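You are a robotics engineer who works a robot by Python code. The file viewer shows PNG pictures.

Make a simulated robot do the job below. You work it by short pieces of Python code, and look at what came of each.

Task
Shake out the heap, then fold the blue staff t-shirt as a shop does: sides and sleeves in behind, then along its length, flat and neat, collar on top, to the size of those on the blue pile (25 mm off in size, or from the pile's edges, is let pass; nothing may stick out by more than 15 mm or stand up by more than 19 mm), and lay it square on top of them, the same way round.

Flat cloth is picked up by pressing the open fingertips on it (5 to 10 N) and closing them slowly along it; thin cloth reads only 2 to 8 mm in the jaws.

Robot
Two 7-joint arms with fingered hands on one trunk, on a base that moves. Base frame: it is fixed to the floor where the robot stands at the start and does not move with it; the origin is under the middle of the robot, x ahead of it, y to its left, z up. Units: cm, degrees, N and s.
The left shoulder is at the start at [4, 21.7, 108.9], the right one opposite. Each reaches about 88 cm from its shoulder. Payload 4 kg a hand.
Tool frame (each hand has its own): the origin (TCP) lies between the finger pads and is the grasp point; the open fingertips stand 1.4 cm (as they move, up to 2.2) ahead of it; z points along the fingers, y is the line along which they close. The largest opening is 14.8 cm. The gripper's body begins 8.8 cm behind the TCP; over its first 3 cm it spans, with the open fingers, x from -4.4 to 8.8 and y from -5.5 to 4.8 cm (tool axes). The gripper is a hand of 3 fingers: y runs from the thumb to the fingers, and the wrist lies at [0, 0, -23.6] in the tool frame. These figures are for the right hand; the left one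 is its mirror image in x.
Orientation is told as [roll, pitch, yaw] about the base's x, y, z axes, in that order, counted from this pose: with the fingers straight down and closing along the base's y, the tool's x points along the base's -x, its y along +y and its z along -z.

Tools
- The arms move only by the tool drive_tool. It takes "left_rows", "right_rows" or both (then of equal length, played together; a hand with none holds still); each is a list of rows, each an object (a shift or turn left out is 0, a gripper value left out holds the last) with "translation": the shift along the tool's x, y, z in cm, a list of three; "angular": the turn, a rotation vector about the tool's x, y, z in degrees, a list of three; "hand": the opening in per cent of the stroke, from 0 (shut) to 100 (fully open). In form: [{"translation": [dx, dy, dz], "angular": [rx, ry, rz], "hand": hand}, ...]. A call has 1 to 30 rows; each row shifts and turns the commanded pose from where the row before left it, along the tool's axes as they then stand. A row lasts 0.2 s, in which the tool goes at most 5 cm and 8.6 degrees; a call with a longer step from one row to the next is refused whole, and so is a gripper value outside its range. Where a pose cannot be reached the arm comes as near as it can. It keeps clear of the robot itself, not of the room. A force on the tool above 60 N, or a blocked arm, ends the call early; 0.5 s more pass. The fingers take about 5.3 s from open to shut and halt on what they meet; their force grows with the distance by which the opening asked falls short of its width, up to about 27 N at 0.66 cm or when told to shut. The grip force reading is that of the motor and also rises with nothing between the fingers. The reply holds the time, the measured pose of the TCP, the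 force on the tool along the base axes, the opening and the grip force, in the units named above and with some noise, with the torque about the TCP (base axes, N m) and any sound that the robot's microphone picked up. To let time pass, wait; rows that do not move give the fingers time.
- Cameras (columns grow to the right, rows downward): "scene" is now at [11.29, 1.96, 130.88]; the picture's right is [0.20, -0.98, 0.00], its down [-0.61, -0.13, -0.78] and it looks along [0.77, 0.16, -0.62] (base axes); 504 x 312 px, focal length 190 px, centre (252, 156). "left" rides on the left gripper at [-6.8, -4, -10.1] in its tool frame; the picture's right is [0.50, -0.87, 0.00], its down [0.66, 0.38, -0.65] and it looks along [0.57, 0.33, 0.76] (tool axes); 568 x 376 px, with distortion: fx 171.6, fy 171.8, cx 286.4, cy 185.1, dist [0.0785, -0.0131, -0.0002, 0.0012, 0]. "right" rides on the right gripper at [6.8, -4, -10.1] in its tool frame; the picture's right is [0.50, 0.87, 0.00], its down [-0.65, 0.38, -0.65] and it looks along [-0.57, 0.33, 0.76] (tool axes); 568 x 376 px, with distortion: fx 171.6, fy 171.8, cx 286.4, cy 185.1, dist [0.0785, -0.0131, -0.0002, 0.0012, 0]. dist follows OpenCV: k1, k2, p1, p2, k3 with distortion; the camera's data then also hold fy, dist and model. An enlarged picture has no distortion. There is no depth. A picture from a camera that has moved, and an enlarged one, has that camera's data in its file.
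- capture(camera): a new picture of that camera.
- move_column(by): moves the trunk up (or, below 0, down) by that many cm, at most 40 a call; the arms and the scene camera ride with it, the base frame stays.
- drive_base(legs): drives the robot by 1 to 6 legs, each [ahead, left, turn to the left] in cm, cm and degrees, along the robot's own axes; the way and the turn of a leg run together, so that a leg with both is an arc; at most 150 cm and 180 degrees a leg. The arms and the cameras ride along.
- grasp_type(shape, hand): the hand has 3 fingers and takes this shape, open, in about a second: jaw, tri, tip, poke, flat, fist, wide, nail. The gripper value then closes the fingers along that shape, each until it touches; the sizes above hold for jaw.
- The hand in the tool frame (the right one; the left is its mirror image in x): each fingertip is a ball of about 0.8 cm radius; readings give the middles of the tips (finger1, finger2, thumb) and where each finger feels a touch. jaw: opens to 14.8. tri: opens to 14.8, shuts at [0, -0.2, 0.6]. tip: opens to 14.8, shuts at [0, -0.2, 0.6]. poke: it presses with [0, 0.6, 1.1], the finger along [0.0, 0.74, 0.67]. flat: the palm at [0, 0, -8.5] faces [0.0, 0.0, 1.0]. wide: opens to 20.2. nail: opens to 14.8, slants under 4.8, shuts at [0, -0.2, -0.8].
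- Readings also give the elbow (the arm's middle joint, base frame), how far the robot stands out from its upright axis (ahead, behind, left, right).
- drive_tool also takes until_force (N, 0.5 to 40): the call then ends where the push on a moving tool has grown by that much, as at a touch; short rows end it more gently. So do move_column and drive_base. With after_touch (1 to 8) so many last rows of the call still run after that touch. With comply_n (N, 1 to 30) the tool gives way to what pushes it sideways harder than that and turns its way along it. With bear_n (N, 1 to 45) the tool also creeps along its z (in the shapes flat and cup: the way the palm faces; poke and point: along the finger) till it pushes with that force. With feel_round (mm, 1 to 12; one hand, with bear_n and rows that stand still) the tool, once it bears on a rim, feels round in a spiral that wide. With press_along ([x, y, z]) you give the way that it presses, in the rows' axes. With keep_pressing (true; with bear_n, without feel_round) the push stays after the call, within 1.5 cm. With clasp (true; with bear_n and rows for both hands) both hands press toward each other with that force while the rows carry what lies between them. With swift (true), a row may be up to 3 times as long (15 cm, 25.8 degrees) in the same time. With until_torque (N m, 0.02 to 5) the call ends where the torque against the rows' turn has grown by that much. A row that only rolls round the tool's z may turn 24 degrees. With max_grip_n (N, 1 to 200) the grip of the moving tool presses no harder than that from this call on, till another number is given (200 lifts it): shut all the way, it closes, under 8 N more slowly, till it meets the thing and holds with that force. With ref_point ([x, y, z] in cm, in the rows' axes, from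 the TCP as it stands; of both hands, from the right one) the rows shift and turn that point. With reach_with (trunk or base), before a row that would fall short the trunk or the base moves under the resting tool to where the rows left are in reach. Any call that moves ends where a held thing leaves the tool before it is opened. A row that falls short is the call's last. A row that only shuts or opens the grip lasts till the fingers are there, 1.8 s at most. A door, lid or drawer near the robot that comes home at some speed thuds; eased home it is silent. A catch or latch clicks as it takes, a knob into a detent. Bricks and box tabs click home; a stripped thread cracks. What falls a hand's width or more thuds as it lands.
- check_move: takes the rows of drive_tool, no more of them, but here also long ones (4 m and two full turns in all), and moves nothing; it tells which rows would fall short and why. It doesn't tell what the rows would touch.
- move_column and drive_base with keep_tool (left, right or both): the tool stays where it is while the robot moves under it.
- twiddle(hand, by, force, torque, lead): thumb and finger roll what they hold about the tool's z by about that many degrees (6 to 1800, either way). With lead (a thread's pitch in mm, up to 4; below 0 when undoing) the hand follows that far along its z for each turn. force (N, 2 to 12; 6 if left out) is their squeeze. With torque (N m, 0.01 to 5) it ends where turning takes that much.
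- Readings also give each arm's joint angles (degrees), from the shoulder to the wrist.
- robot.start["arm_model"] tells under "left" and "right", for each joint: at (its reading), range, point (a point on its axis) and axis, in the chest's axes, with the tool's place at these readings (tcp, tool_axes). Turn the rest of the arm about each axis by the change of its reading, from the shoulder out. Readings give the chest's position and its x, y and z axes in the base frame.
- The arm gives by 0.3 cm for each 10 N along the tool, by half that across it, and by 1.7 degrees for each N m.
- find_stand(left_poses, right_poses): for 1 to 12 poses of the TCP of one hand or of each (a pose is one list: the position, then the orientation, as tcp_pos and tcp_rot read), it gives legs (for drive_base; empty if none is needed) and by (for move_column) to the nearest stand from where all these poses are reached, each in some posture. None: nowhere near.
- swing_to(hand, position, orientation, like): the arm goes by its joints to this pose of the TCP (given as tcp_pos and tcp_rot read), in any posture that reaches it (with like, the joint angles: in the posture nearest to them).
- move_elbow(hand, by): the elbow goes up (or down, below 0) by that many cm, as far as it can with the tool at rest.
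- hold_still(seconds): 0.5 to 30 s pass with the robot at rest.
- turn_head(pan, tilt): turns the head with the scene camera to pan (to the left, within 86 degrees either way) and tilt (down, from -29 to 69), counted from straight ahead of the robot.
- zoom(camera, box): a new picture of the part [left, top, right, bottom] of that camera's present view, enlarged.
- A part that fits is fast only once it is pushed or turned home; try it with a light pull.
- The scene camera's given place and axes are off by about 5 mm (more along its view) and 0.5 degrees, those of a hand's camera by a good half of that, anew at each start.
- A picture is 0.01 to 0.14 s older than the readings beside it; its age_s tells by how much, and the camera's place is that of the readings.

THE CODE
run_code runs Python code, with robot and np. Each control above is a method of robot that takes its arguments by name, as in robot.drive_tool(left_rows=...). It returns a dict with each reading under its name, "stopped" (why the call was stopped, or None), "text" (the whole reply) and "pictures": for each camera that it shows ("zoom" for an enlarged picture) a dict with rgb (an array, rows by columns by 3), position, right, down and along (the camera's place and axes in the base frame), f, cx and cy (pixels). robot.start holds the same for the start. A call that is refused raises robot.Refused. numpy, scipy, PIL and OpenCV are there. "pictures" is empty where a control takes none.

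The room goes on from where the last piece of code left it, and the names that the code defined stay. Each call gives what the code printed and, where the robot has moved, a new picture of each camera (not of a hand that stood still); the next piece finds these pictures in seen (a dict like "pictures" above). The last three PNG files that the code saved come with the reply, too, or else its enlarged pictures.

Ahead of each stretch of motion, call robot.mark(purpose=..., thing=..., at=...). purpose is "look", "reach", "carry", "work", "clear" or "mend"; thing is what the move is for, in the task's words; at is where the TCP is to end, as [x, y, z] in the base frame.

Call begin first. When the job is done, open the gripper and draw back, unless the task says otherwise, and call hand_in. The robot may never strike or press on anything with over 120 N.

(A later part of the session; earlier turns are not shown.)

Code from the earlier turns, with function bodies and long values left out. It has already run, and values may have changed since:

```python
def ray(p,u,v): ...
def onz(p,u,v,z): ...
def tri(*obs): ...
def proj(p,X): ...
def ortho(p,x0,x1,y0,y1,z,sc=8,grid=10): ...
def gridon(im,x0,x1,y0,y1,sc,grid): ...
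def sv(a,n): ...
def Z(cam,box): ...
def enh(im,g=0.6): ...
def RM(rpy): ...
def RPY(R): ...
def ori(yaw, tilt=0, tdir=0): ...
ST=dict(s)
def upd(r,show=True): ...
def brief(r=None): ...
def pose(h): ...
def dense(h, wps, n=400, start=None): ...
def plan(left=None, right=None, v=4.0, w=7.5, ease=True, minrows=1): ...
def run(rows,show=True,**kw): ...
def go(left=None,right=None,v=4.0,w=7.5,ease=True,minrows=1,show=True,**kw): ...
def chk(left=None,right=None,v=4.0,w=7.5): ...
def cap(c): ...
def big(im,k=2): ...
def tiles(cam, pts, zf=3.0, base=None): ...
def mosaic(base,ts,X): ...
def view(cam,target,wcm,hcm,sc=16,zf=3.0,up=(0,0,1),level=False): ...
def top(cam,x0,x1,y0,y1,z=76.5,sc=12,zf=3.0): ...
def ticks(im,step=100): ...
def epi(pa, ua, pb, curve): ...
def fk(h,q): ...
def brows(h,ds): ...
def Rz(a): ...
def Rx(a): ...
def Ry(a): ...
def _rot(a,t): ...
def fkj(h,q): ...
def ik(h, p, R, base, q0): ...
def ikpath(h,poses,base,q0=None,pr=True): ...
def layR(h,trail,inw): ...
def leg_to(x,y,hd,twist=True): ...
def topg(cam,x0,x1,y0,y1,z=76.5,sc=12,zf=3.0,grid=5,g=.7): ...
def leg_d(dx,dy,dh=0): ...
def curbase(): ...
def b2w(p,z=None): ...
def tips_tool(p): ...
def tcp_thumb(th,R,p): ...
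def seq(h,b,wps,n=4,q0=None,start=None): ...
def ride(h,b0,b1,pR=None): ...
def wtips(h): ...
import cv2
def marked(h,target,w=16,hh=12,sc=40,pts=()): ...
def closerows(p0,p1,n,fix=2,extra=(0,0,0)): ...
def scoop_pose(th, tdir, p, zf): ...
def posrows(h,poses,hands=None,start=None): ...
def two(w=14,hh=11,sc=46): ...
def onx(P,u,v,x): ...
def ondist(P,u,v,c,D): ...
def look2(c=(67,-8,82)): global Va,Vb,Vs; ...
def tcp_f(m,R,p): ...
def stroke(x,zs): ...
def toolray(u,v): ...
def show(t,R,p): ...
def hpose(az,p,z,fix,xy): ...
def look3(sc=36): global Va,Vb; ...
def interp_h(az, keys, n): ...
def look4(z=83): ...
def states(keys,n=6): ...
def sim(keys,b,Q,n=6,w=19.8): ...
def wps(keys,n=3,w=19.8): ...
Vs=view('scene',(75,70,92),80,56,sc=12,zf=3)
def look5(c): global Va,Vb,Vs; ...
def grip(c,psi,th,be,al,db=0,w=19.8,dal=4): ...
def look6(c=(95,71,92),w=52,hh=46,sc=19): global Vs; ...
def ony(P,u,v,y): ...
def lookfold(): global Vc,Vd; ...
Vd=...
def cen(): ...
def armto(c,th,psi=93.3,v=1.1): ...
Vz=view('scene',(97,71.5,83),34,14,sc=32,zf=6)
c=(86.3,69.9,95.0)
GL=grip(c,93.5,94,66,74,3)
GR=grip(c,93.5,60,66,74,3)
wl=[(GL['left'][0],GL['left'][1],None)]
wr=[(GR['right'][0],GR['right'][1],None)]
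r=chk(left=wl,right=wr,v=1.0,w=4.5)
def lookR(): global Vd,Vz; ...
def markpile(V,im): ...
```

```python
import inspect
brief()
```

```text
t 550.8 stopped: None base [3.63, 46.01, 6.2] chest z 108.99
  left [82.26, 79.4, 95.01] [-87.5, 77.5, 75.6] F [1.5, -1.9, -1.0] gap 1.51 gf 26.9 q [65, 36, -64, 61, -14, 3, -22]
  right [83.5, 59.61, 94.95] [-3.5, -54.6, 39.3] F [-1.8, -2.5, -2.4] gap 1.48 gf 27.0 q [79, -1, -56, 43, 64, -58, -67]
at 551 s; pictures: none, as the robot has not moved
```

```python
look6((88,70,88),56,46,18)
from PIL import Image
for c,n in (('left','b.png'),('right','c.png')):
    im=cap(c)['rgb']; sv(enh(np.array(Image.fromarray(im).resize((1136,752),Image.LANCZOS)),.55),n)
```

```text
[84.0, 28.0, 49.0, 28.0] [31.6, 90.3, 97.2] [45.3, 31.7, 103.9]
at 551 s; pictures: a.png, b.png, c.png
```

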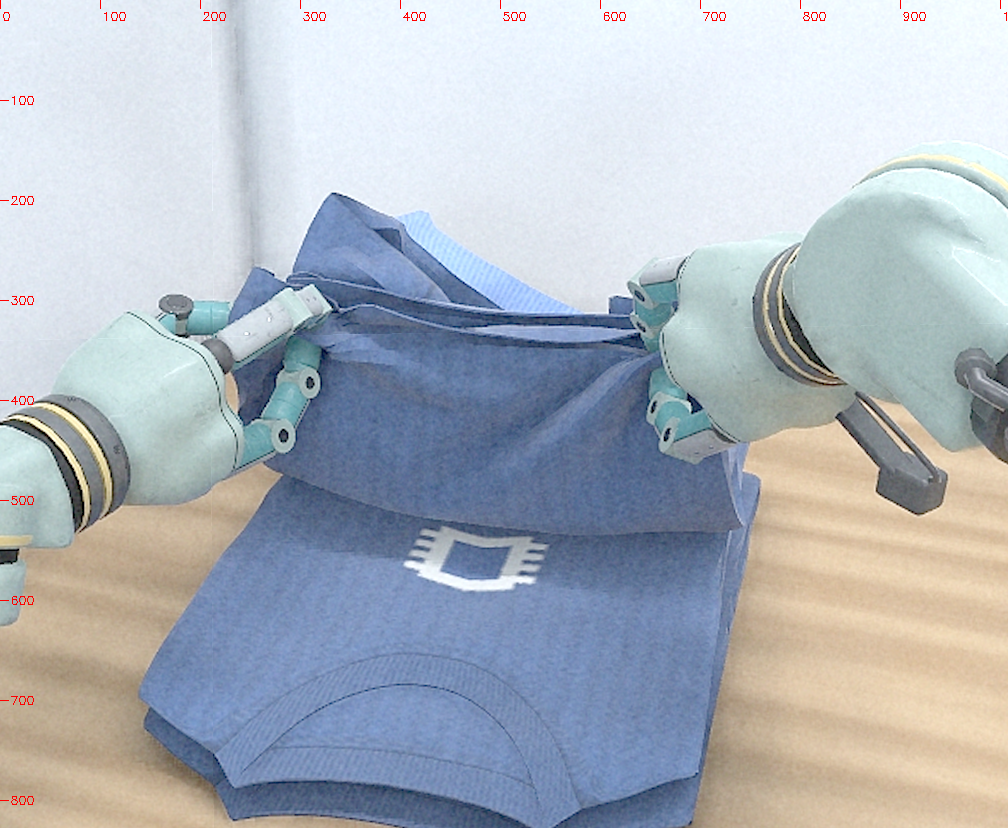

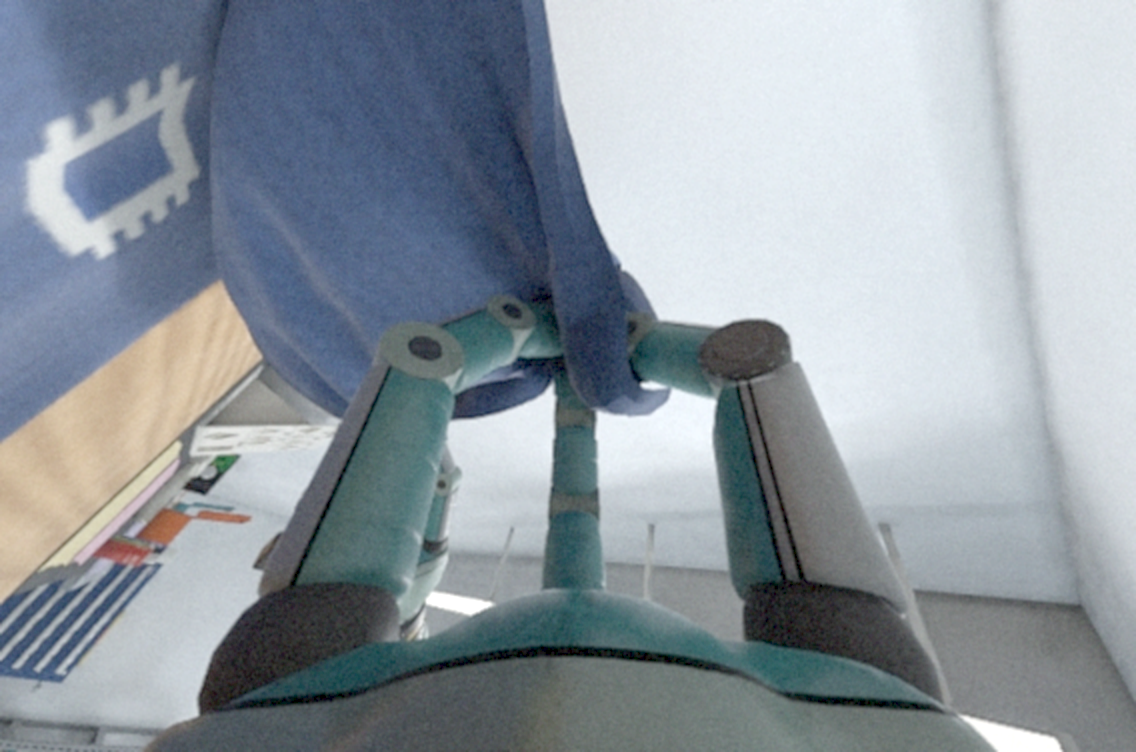

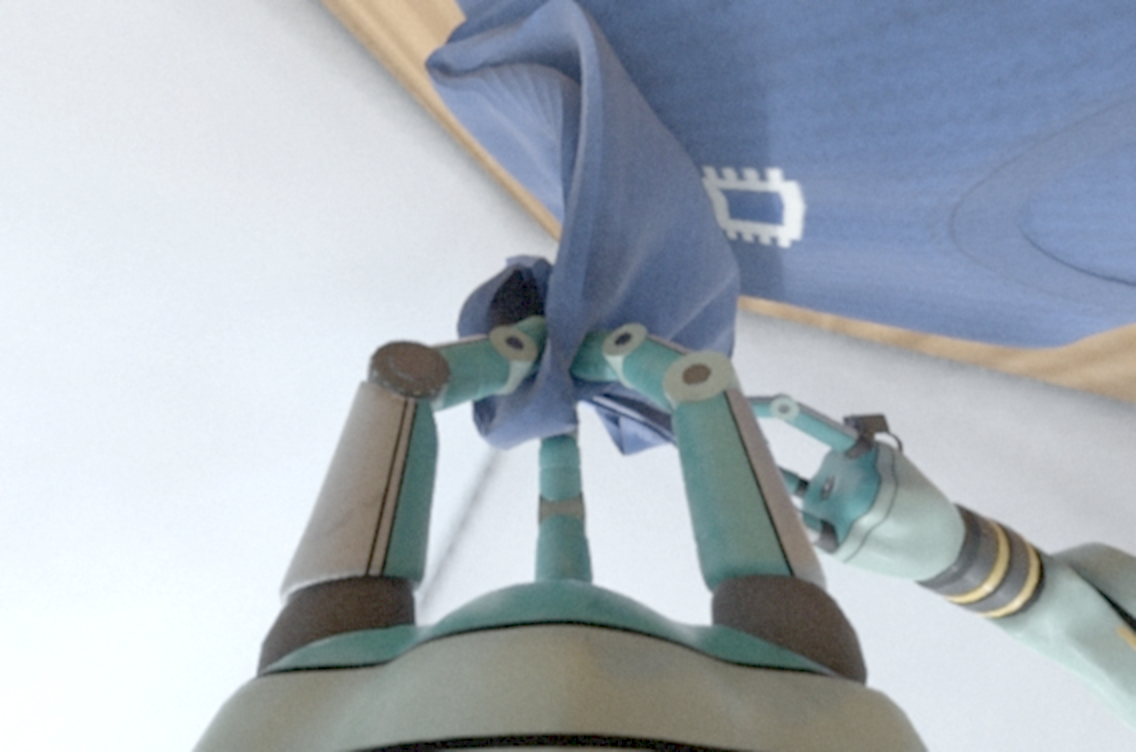

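```python
for c,th in (((82.9,69.5,95),94),((82.6,69.6,92.5),94),((81,69.7,91.5),100),((81,69.7,92),108),((80,69.7,92),115)):
    G=grip(c,93.5,th,66,74,3)
    for h,s in (('left',-1),('right',1)):
        p,R=G[h]
        print(c,th,h,'cam',np.round(p+R@[s*6.8,-4,-10.1],1),'cam2',np.round(p+R@[s*9.5,-5.5,-12],1),'wrist',np.round(p+R@[0,0,-23.6],1),'thumb dir',np.round(-R[:,1],2),'x',np.round(R[:,0],2))
print(curbase())
Q={h:np.array(ST[h+'_joint angles']) for h in('left','right')}
```

```text
(82.9, 69.5, 95) 94 left cam [74.2 87.5 89.3] cam2 [72.9 90.  87. ] wrist [59.7 86.3 95.2] thumb dir [0.29 0.93 0.22] x [-0.06 -0.21  0.98]
(82.9, 69.5, 95) 94 right cam [77.2 49.2 90.9] cam2 [76.5 46.2 89.1] wrist [62.9 48.3 97.2] thumb dir [ 0.48 -0.81  0.34] x [ 0.09 -0.34 -0.94]
(82.6, 69.6, 92.5) 94 left cam [73.9 87.6 86.8] cam2 [72.6 90.1 84.5] wrist [59.4 86.4 92.7] thumb dir [0.29 0.93 0.22] x [-0.06 -0.21  0.98]
(82.6, 69.6, 92.5) 94 right cam [76.9 49.3 88.4] cam2 [76.2 46.3 86.6] wrist [62.6 48.4 94.7] thumb dir [ 0.48 -0.81  0.34] x [ 0.09 -0.34 -0.94]
(81, 69.7, 91.5) 100 left cam [72.9 87.7 85.1] cam2 [71.9 90.3 82.7] wrist [57.9 86.5 89.4] thumb dir [0.26 0.93 0.25] x [-0.16 -0.22  0.96]
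(81, 69.7, 91.5) 100 right cam [75.8 49.5 86.7] cam2 [75.3 46.4 84.8] wrist [60.9 48.5 91.5] thumb dir [ 0.44 -0.81  0.38] x [ 0.18 -0.33 -0.93]
(81, 69.7, 92) 108 left cam [73.9 87.8 84.7] cam2 [73.2 90.4 82.2] wrist [58.4 86.5 86.9] thumb dir [0.22 0.93 0.3 ] x [-0.29 -0.23  0.93]
(81, 69.7, 92) 108 right cam [76.5 49.5 86.4] cam2 [76.3 46.5 84.3] wrist [61.1 48.5 89. ] thumb dir [ 0.39 -0.82  0.43] x [ 0.31 -0.32 -0.89]
(80, 69.7, 92) 115 left cam [73.8 87.9 84. ] cam2 [73.5 90.4 81.5] wrist [58.2 86.6 84.3] thumb dir [0.19 0.93 0.33] x [-0.4  -0.23  0.89]
(80, 69.7, 92) 115 right cam [76.2 49.5 85.7] cam2 [76.3 46.6 83.7] wrist [60.7 48.5 86.4] thumb dir [ 0.33 -0.82  0.47] x [ 0.42 -0.32 -0.85]
(3.63, 46.01, 6.2, 108.99)
at 551 s; pictures: none, as the robot has not moved
```

```python
GL=grip((82.5,69.55,93.3),93.5,99,66,74,3); GR=grip((82.5,69.55,93.3),93.5,84,66,74,3)
G2=grip((81.8,69.6,91.8),93.5,106,66,74,3)
wl=[(GL['left'][0],GL['left'][1],None),(G2['left'][0],G2['left'][1],None)]
wr=[(GR['right'][0],GR['right'][1],None),(G2['right'][0],G2['right'][1],None)]
r=chk(left=wl,right=wr,v=1.2,w=4.5)
Q={h:np.array(ST[h+'_joint angles']) for h in('left','right')}
_=sim([(82.9,69.5,95,93.5,94,66,74,3),(81.8,69.6,91.8,93.5,106,66,74,3),(80.5,69.6,91.5,93.5,112,66,74,3)],curbase(),Q)
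```

```text
12 rows: every row is in reach
left fingertips at the last pose, as now bent (base frame): [[81.6, 79.3, 91.0], [81.3, 78.8, 92.6], [81.8, 80.4, 92.2]]
right fingertips at the last pose, as now bent (base frame): [[82.4, 60.2, 91.2], [82.4, 60.5, 93.0], [83.2, 59.0, 92.4]]
[82, 70, 92, 94, 106, 66, 74, 3]  | l e0.0 r61 c8 [50, 25, -32, 50, -26, 23, -51] elb y84 z89 wr y86 | r e0.0 r60 c-1 [50, -4, -35, 54, -42, -10, -45]
[80, 70, 92, 94, 112, 66, 74, 3]  | l e0.0 r61 c7 [47, 22, -24, 48, -27, 31, -63] elb y83 z88 wr y86 | r e0.0 r60 c-4 [44, -13, -14, 53, -63, 5, -55]
at 551 s; pictures: scene
```

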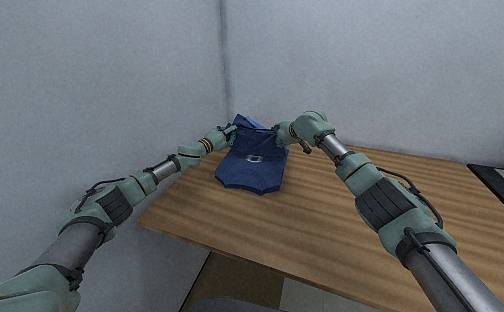

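```python
robot.mark(purpose='carry',thing='blue staff t-shirt',at=[81.8,69.6,91.8])
go(left=wl,right=wr,v=1.2,w=4.5)
print(ST['left_elbow'],ST['right_elbow'])
look6((88,70,88),56,46,18)
Vd=view('right',(94,60,85),36,26,sc=28,zf=3); sv(ticks(enh(Vd['rgb'],.45)),'b.png'); print(Vd['position'])
Vl=view('left',(92,80,85),36,26,sc=28,zf=3); sv(ticks(enh(Vl['rgb'],.45)),'c.png'); print(Vl['position'])
```

```text
t 554.8 stopped: None base [3.63, 46.01, 6.2] chest z 108.99
  left [81.23, 79.48, 91.8] [-122.9, 70.1, 41.3] F [1.8, -1.4, -0.1] gap 1.51 gf 26.9 q [50, 25, -33, 53, -25, 21, -51]
  right [82.38, 59.74, 91.76] [-102.9, -64.6, 130.2] F [-1.6, -3.6, -1.5] gap 1.49 gf 27.1 q [50, -5, -34, 55, -37, -11, -51]
[30.8, 85.0, 89.2] [38.4, 32.6, 87.59]
[83.0, 28.0, 44.0, 28.0] [30.8, 85.0, 89.2] [38.4, 32.6, 87.59]
[76.96 49.43 86.26]
[74.47 87.7  84.61]
at 555 s; pictures: scene, right, left, a.png, b.png, c.png
```

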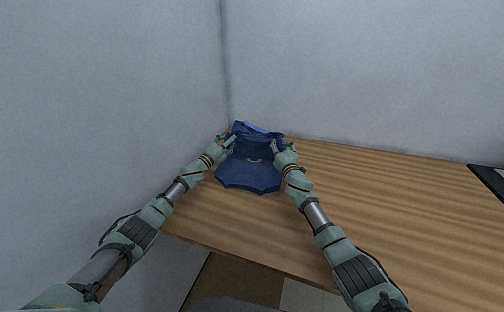

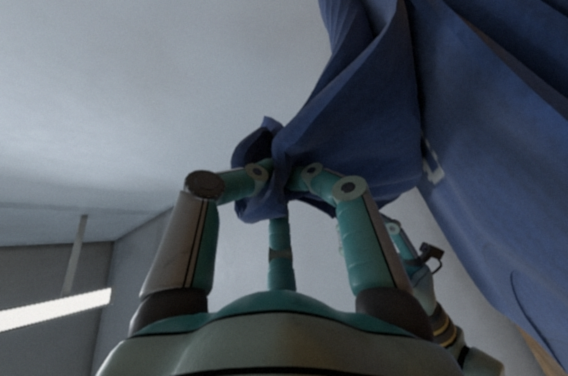

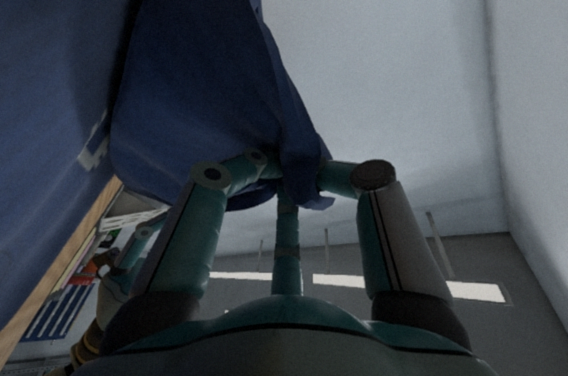

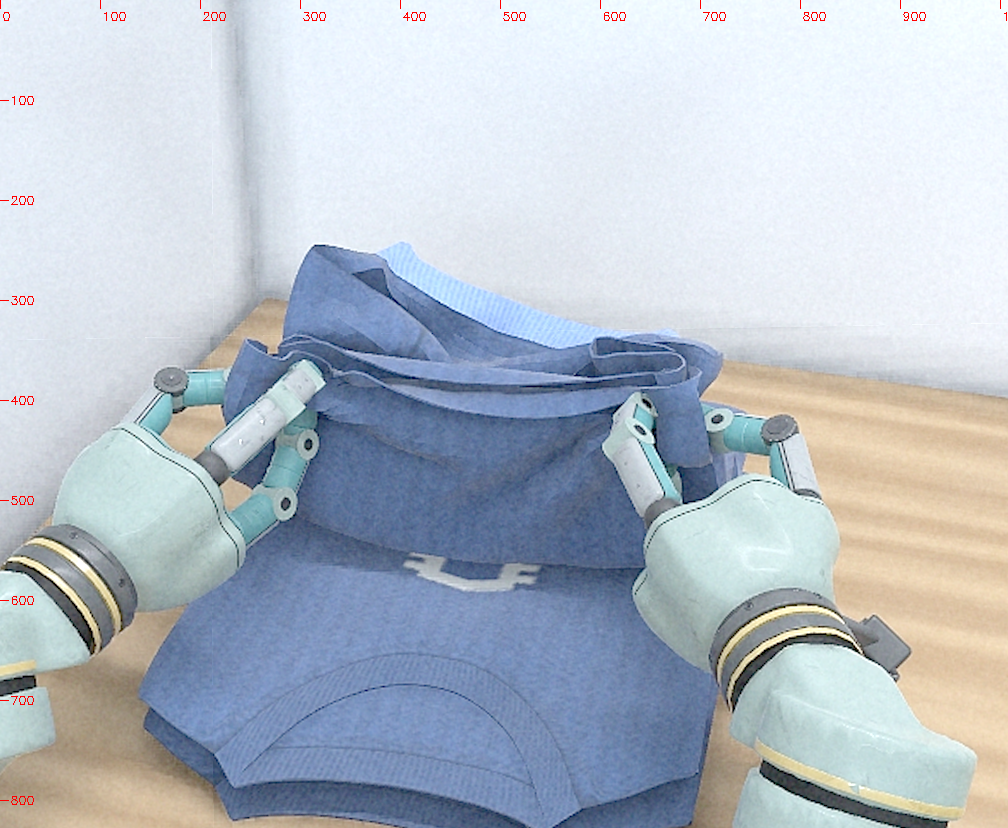

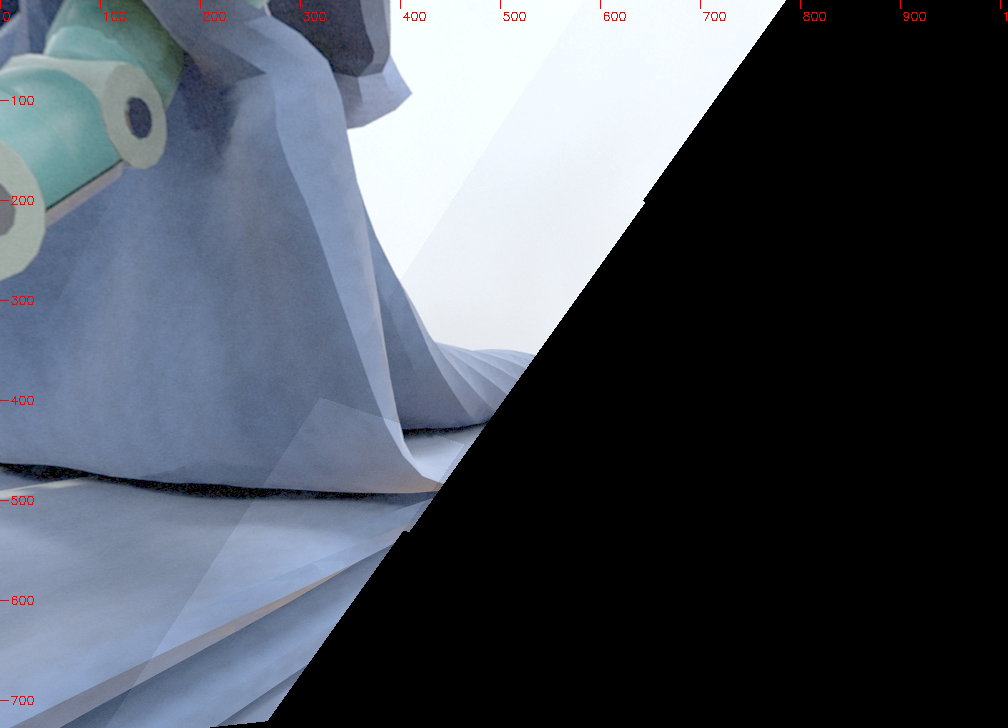

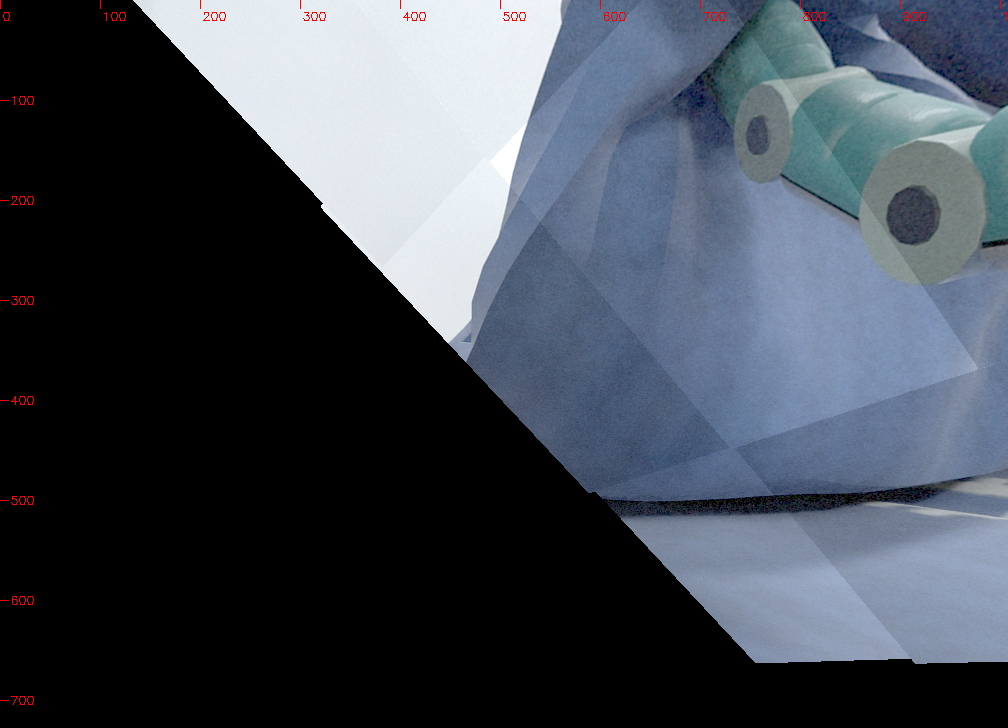

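```python
G1=grip((80.6,69.65,89.9),93.5,99,66,74,3); G2=grip((78.9,69.7,88.4),93.5,93,66,74,3)
for h,s in (('left',-1),('right',1)):
    p,R=G2[h]; print(h,'cam2',np.round(p+R@[s*9.5,-5.5,-12],1),'wrist',np.round(p+R@[0,0,-23.6],1),'body low',[np.round(p+R@[s*4.4,y,-11],1) for y in(-5,4.8)])
wl=[(G['left'][0],G['left'][1],None) for G in(G1,G2)]; wr=[(G['right'][0],G['right'][1],None) for G in(G1,G2)]
r=chk(left=wl,right=wr,v=1.0,w=4)
```

```text
left cam2 [68.8 90.2 80.6] wrist [55.7 86.5 89. ] body low [array([69.4, 88.4, 85.4]), array([66.6, 79.3, 83.4])]
right cam2 [72.4 46.4 82.6] wrist [59.  48.5 91. ] body low [array([72.7, 49. , 87.1]), array([67.9, 56.9, 83.9])]
7 rows: every row is in reach
left fingertips at the last pose, as now bent (base frame): [[78.5, 79.4, 87.5], [78.5, 78.9, 89.2], [78.9, 80.5, 88.6]]
right fingertips at the last pose, as now bent (base frame): [[79.3, 60.2, 88.0], [79.8, 60.6, 89.7], [80.4, 59.0, 88.8]]
at 555 s; pictures: scene
```

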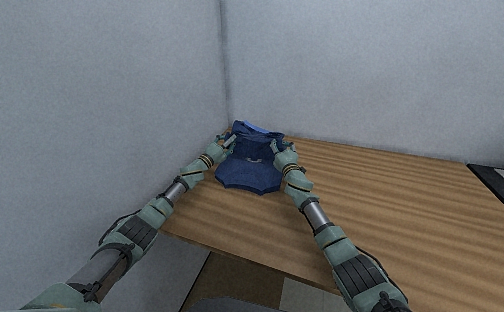

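```python
robot.mark(purpose='carry',thing='blue staff t-shirt',at=[78.9,69.7,88.4])
go(left=wl,right=wr,v=1.0,w=4)
look6((86,70,86),56,44,18)
Vd=view('right',(88,60,85),36,26,sc=28,zf=3); sv(ticks(enh(Vd['rgb'],.45)),'b.png'); print(Vd['position'])
Vl=view('left',(86,80,85),36,26,sc=28,zf=3); sv(ticks(enh(Vl['rgb'],.45)),'c.png'); print(Vl['position'])
```

```text
t 557.7 stopped: None base [3.63, 46.01, 6.2] chest z 108.99
  left [78.25, 79.6, 88.45] [-83.4, 77.6, 79.4] F [1.5, -2.2, 0.1] gap 1.51 gf 27.7 q [52, 38, -54, 68, -17, 2, -28]
  right [79.49, 59.75, 88.48] [-72.0, -69.6, 102.2] F [-1.9, -3.1, -2.0] gap 1.49 gf 27.2 q [52, 4, -52, 68, -4, -32, -49]
[80.0, 28.0, 50.0, 30.0] [27.8, 91.0, 91.8] [39.7, 27.8, 88.2]
[73.11 49.29 84.44]
[70.04 87.74 82.84]
at 558 s; pictures: scene, right, left, a.png, b.png, c.png
```

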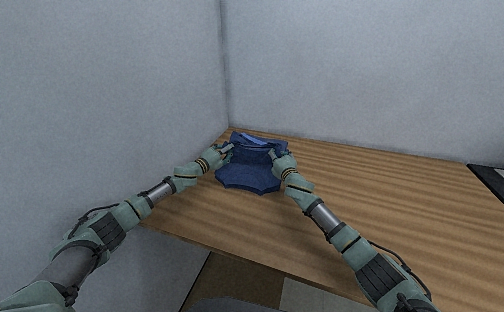

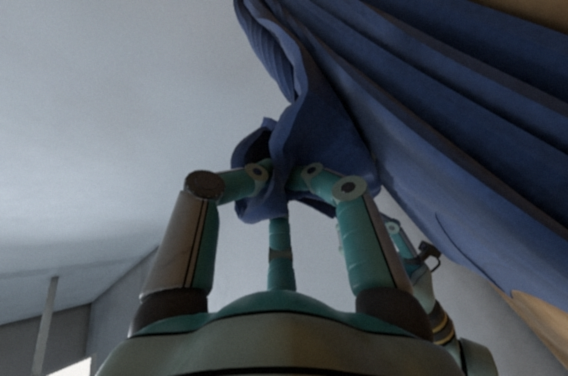

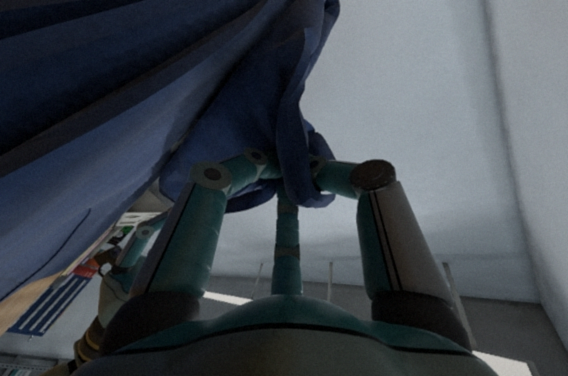

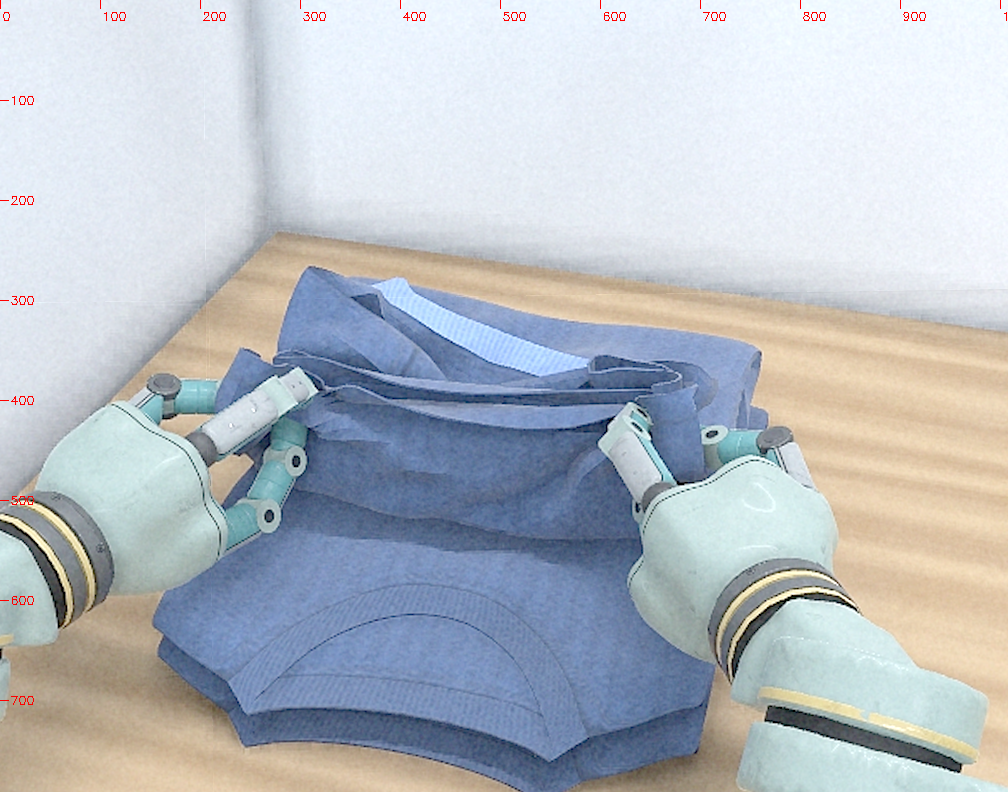

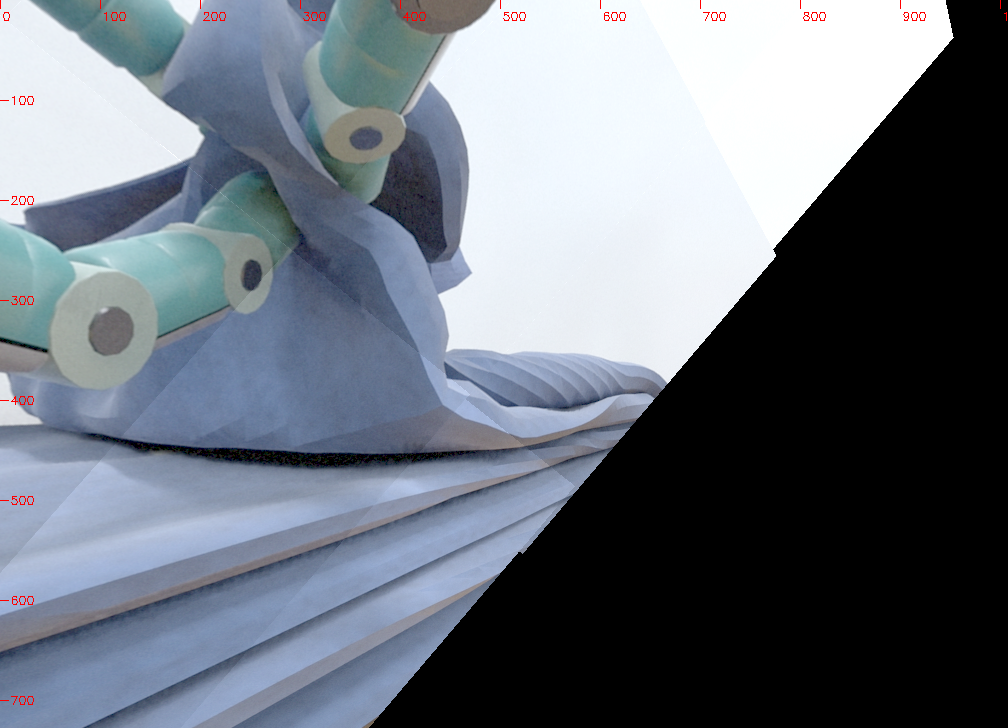

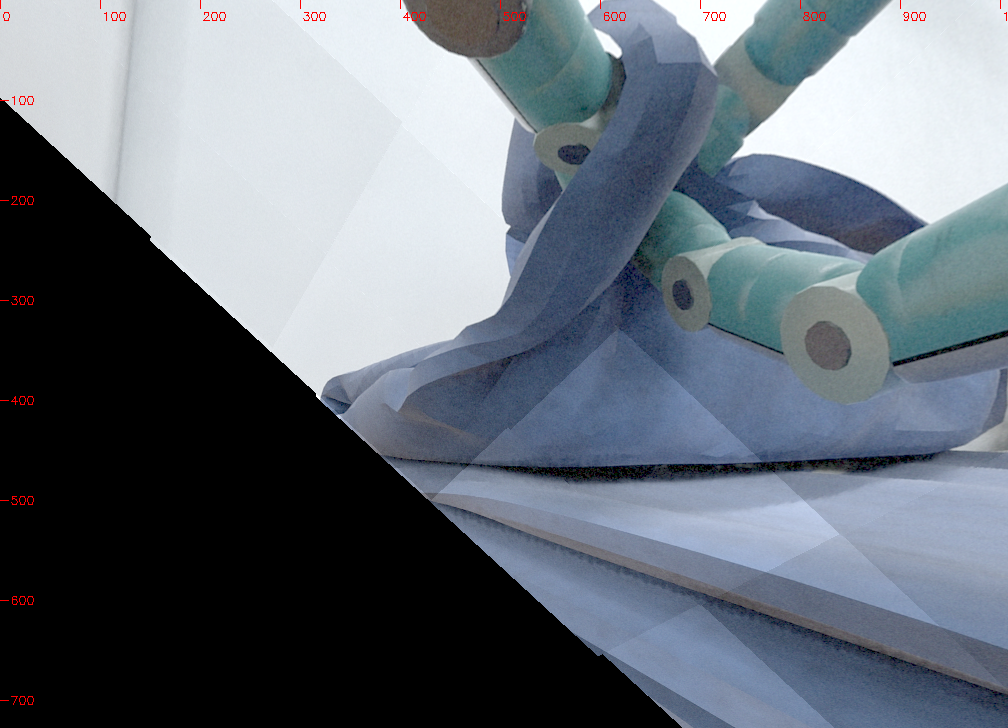

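```python
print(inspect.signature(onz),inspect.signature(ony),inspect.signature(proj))
for z in (82,83,84,85):
    print(z,[np.round(onz(Vs,u,v,z),1).tolist() for u,v in ((760,350),(600,322),(400,280),(768,415))])
Vz=view('scene',(98,62,83),24,16,sc=42,zf=6); sv(ticks(enh(Vz['rgb'],.45)),'a.png')
Vy=view('scene',(92,78,86),26,18,sc=40,zf=6); sv(ticks(enh(Vy['rgb'],.45)),'b.png')
for p in ((101.3,58.3,81.2),(100.8,71.7,81.2),(99.9,85.2,81.2),(101,58.5,83),(100,85,83.5),(100.5,71.7,83.5)):
    print(p,np.round(proj(Vz,p)),np.round(proj(Vy,p)))
```

```text
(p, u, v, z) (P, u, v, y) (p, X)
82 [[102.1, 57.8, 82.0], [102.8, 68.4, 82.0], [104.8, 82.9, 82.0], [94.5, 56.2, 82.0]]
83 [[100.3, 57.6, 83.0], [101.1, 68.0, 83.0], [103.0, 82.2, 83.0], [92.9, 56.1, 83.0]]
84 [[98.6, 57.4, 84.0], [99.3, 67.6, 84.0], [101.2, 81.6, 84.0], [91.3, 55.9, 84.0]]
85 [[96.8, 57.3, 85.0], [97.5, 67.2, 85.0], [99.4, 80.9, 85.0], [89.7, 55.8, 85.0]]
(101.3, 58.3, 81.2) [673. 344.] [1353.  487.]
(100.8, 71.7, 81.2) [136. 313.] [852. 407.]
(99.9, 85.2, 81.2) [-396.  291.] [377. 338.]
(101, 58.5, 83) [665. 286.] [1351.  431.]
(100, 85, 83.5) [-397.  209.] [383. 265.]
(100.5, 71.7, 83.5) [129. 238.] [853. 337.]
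at 558 s; pictures: a.png, b.png
```

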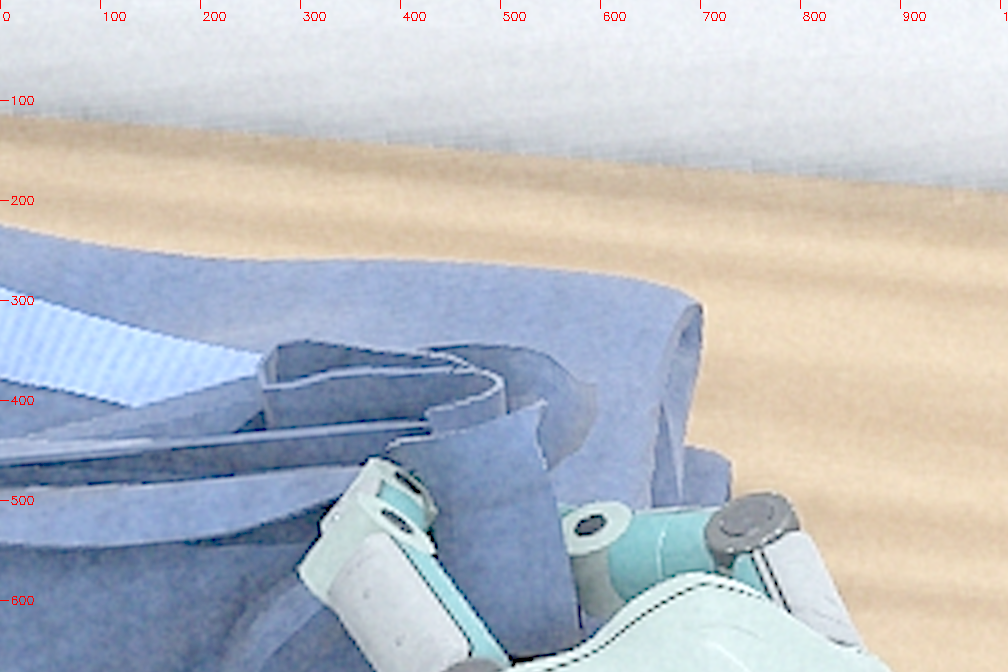

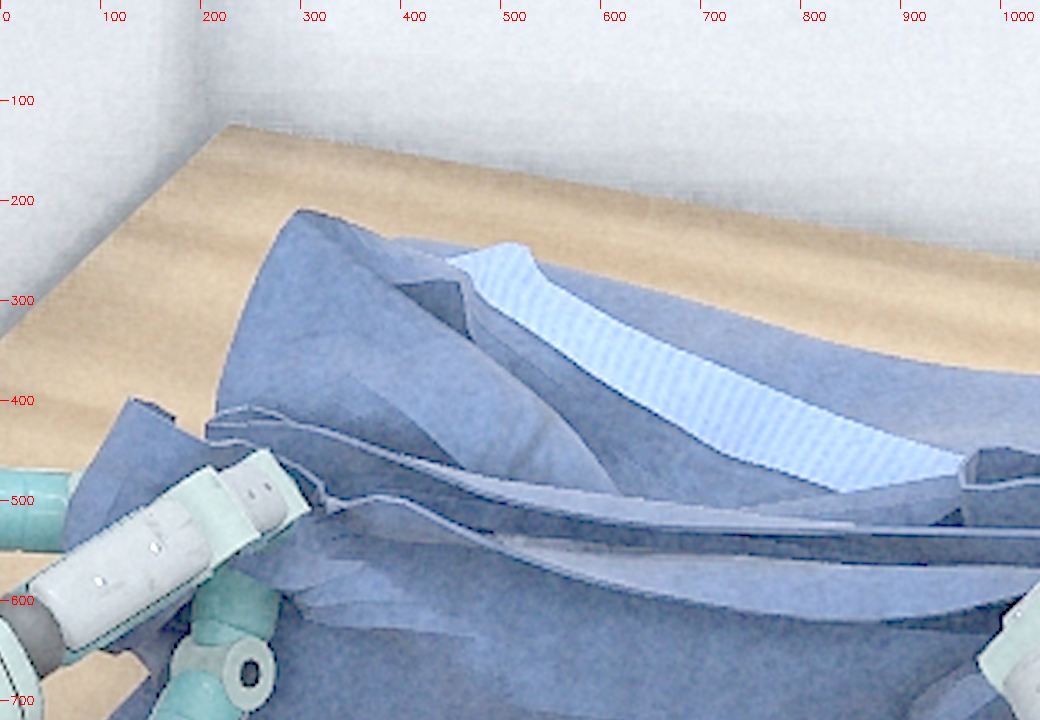

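```python
robot.mark(purpose='clear',thing='blue staff t-shirt',at=[66,69,88.4])
r=robot.drive_tool(left_rows=[{'hand':27}],right_rows=[{'hand':27}]); upd(r)
look6((84,70,85),50,40,20)
```

```text
t 559.3 stopped: None base [3.63, 46.01, 6.2] chest z 108.99
  left [78.25, 79.6, 88.43] [-83.3, 77.6, 79.5] F [1.9, -1.9, -0.7] gap 3.33 gf 2.4 q [52, 38, -54, 68, -17, 2, -28]
  right [79.49, 59.76, 88.45] [-71.9, -69.6, 102.2] F [-2.2, -3.0, -1.8] gap 3.56 gf 4.5 q [52, 4, -52, 68, -4, -32, -49]
[80.0, 28.0, 50.0, 30.0] [27.8, 91.0, 91.8] [39.7, 27.8, 88.2]
at 560 s; pictures: scene, right, left, a.png
```

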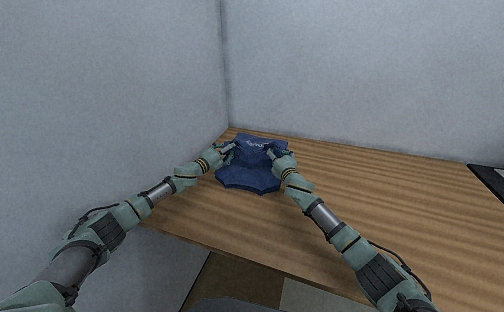

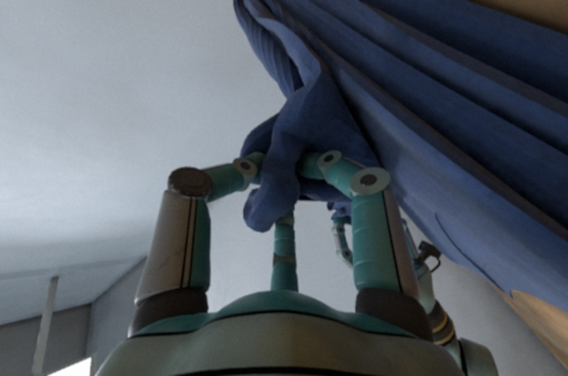

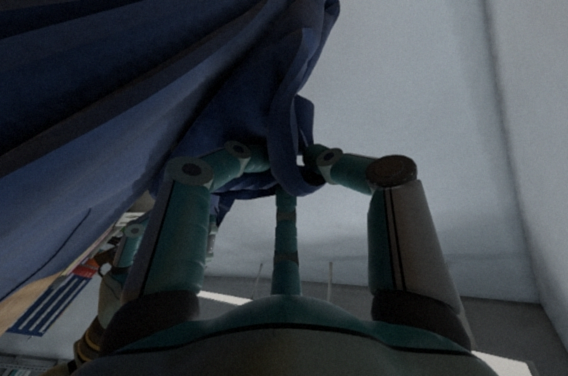

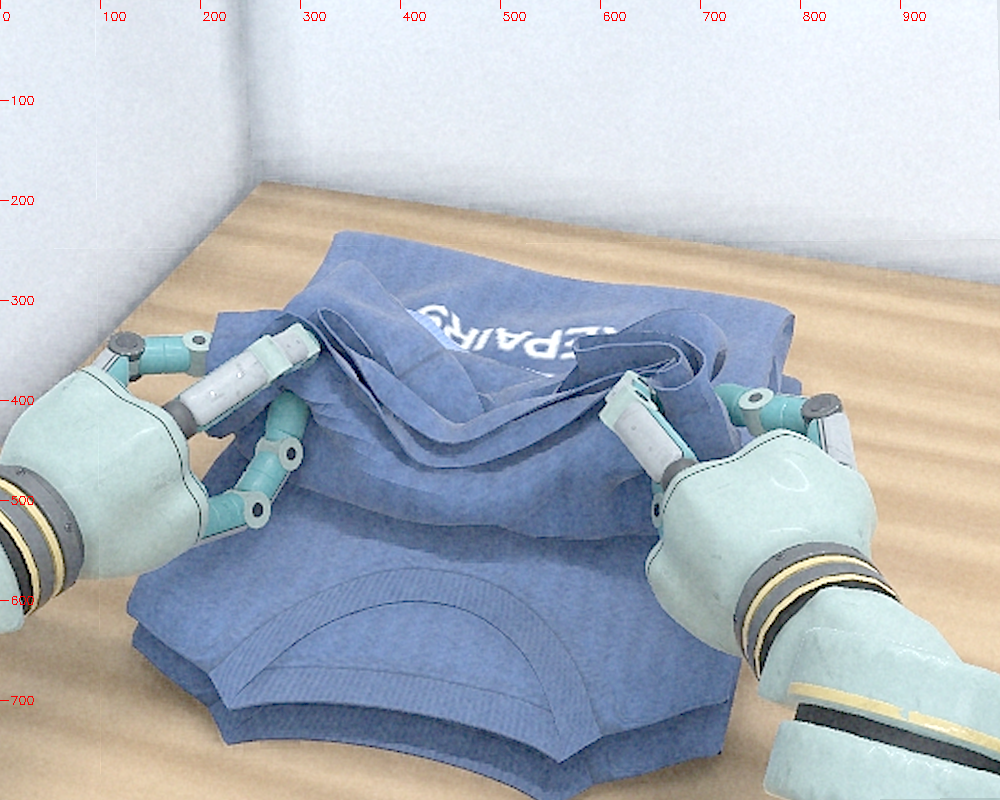

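```python
r=robot.drive_base(legs=[leg_d(-10,-0.8,0)]); upd(r)
look6((84,70,84),50,38,20)
Vd=view('right',(84,64,83),36,22,sc=28,zf=3); sv(ticks(enh(Vd['rgb'],.45)),'b.png'); print(Vd['position'])
Vl=view('left',(82,78,83),36,22,sc=28,zf=3); sv(ticks(enh(Vl['rgb'],.45)),'c.png'); print(Vl['position'])
```

```text
t 562.0 stopped: None base [-6.18, 44.9, 5.7] chest z 108.99
  left [68.45, 78.66, 88.4] [-83.5, 77.6, 79.2] F [1.5, -1.7, -0.1] gap 4.0 gf 0.1 q [52, 38, -53, 68, -17, 2, -28]
  right [69.69, 58.92, 88.52] [-72.1, -69.6, 102.2] F [-2.2, -3.4, -1.1] gap 4.16 gf 0.1 q [52, 4, -52, 68, -4, -32, -49]
[81.0, 28.0, 50.0, 30.0] [18.1, 90.1, 91.8] [29.8, 27.1, 88.3]
[63.29 48.47 84.49]
[60.26 86.81 82.8 ]
at 562 s; pictures: scene, right, left, a.png, b.png, c.png
```

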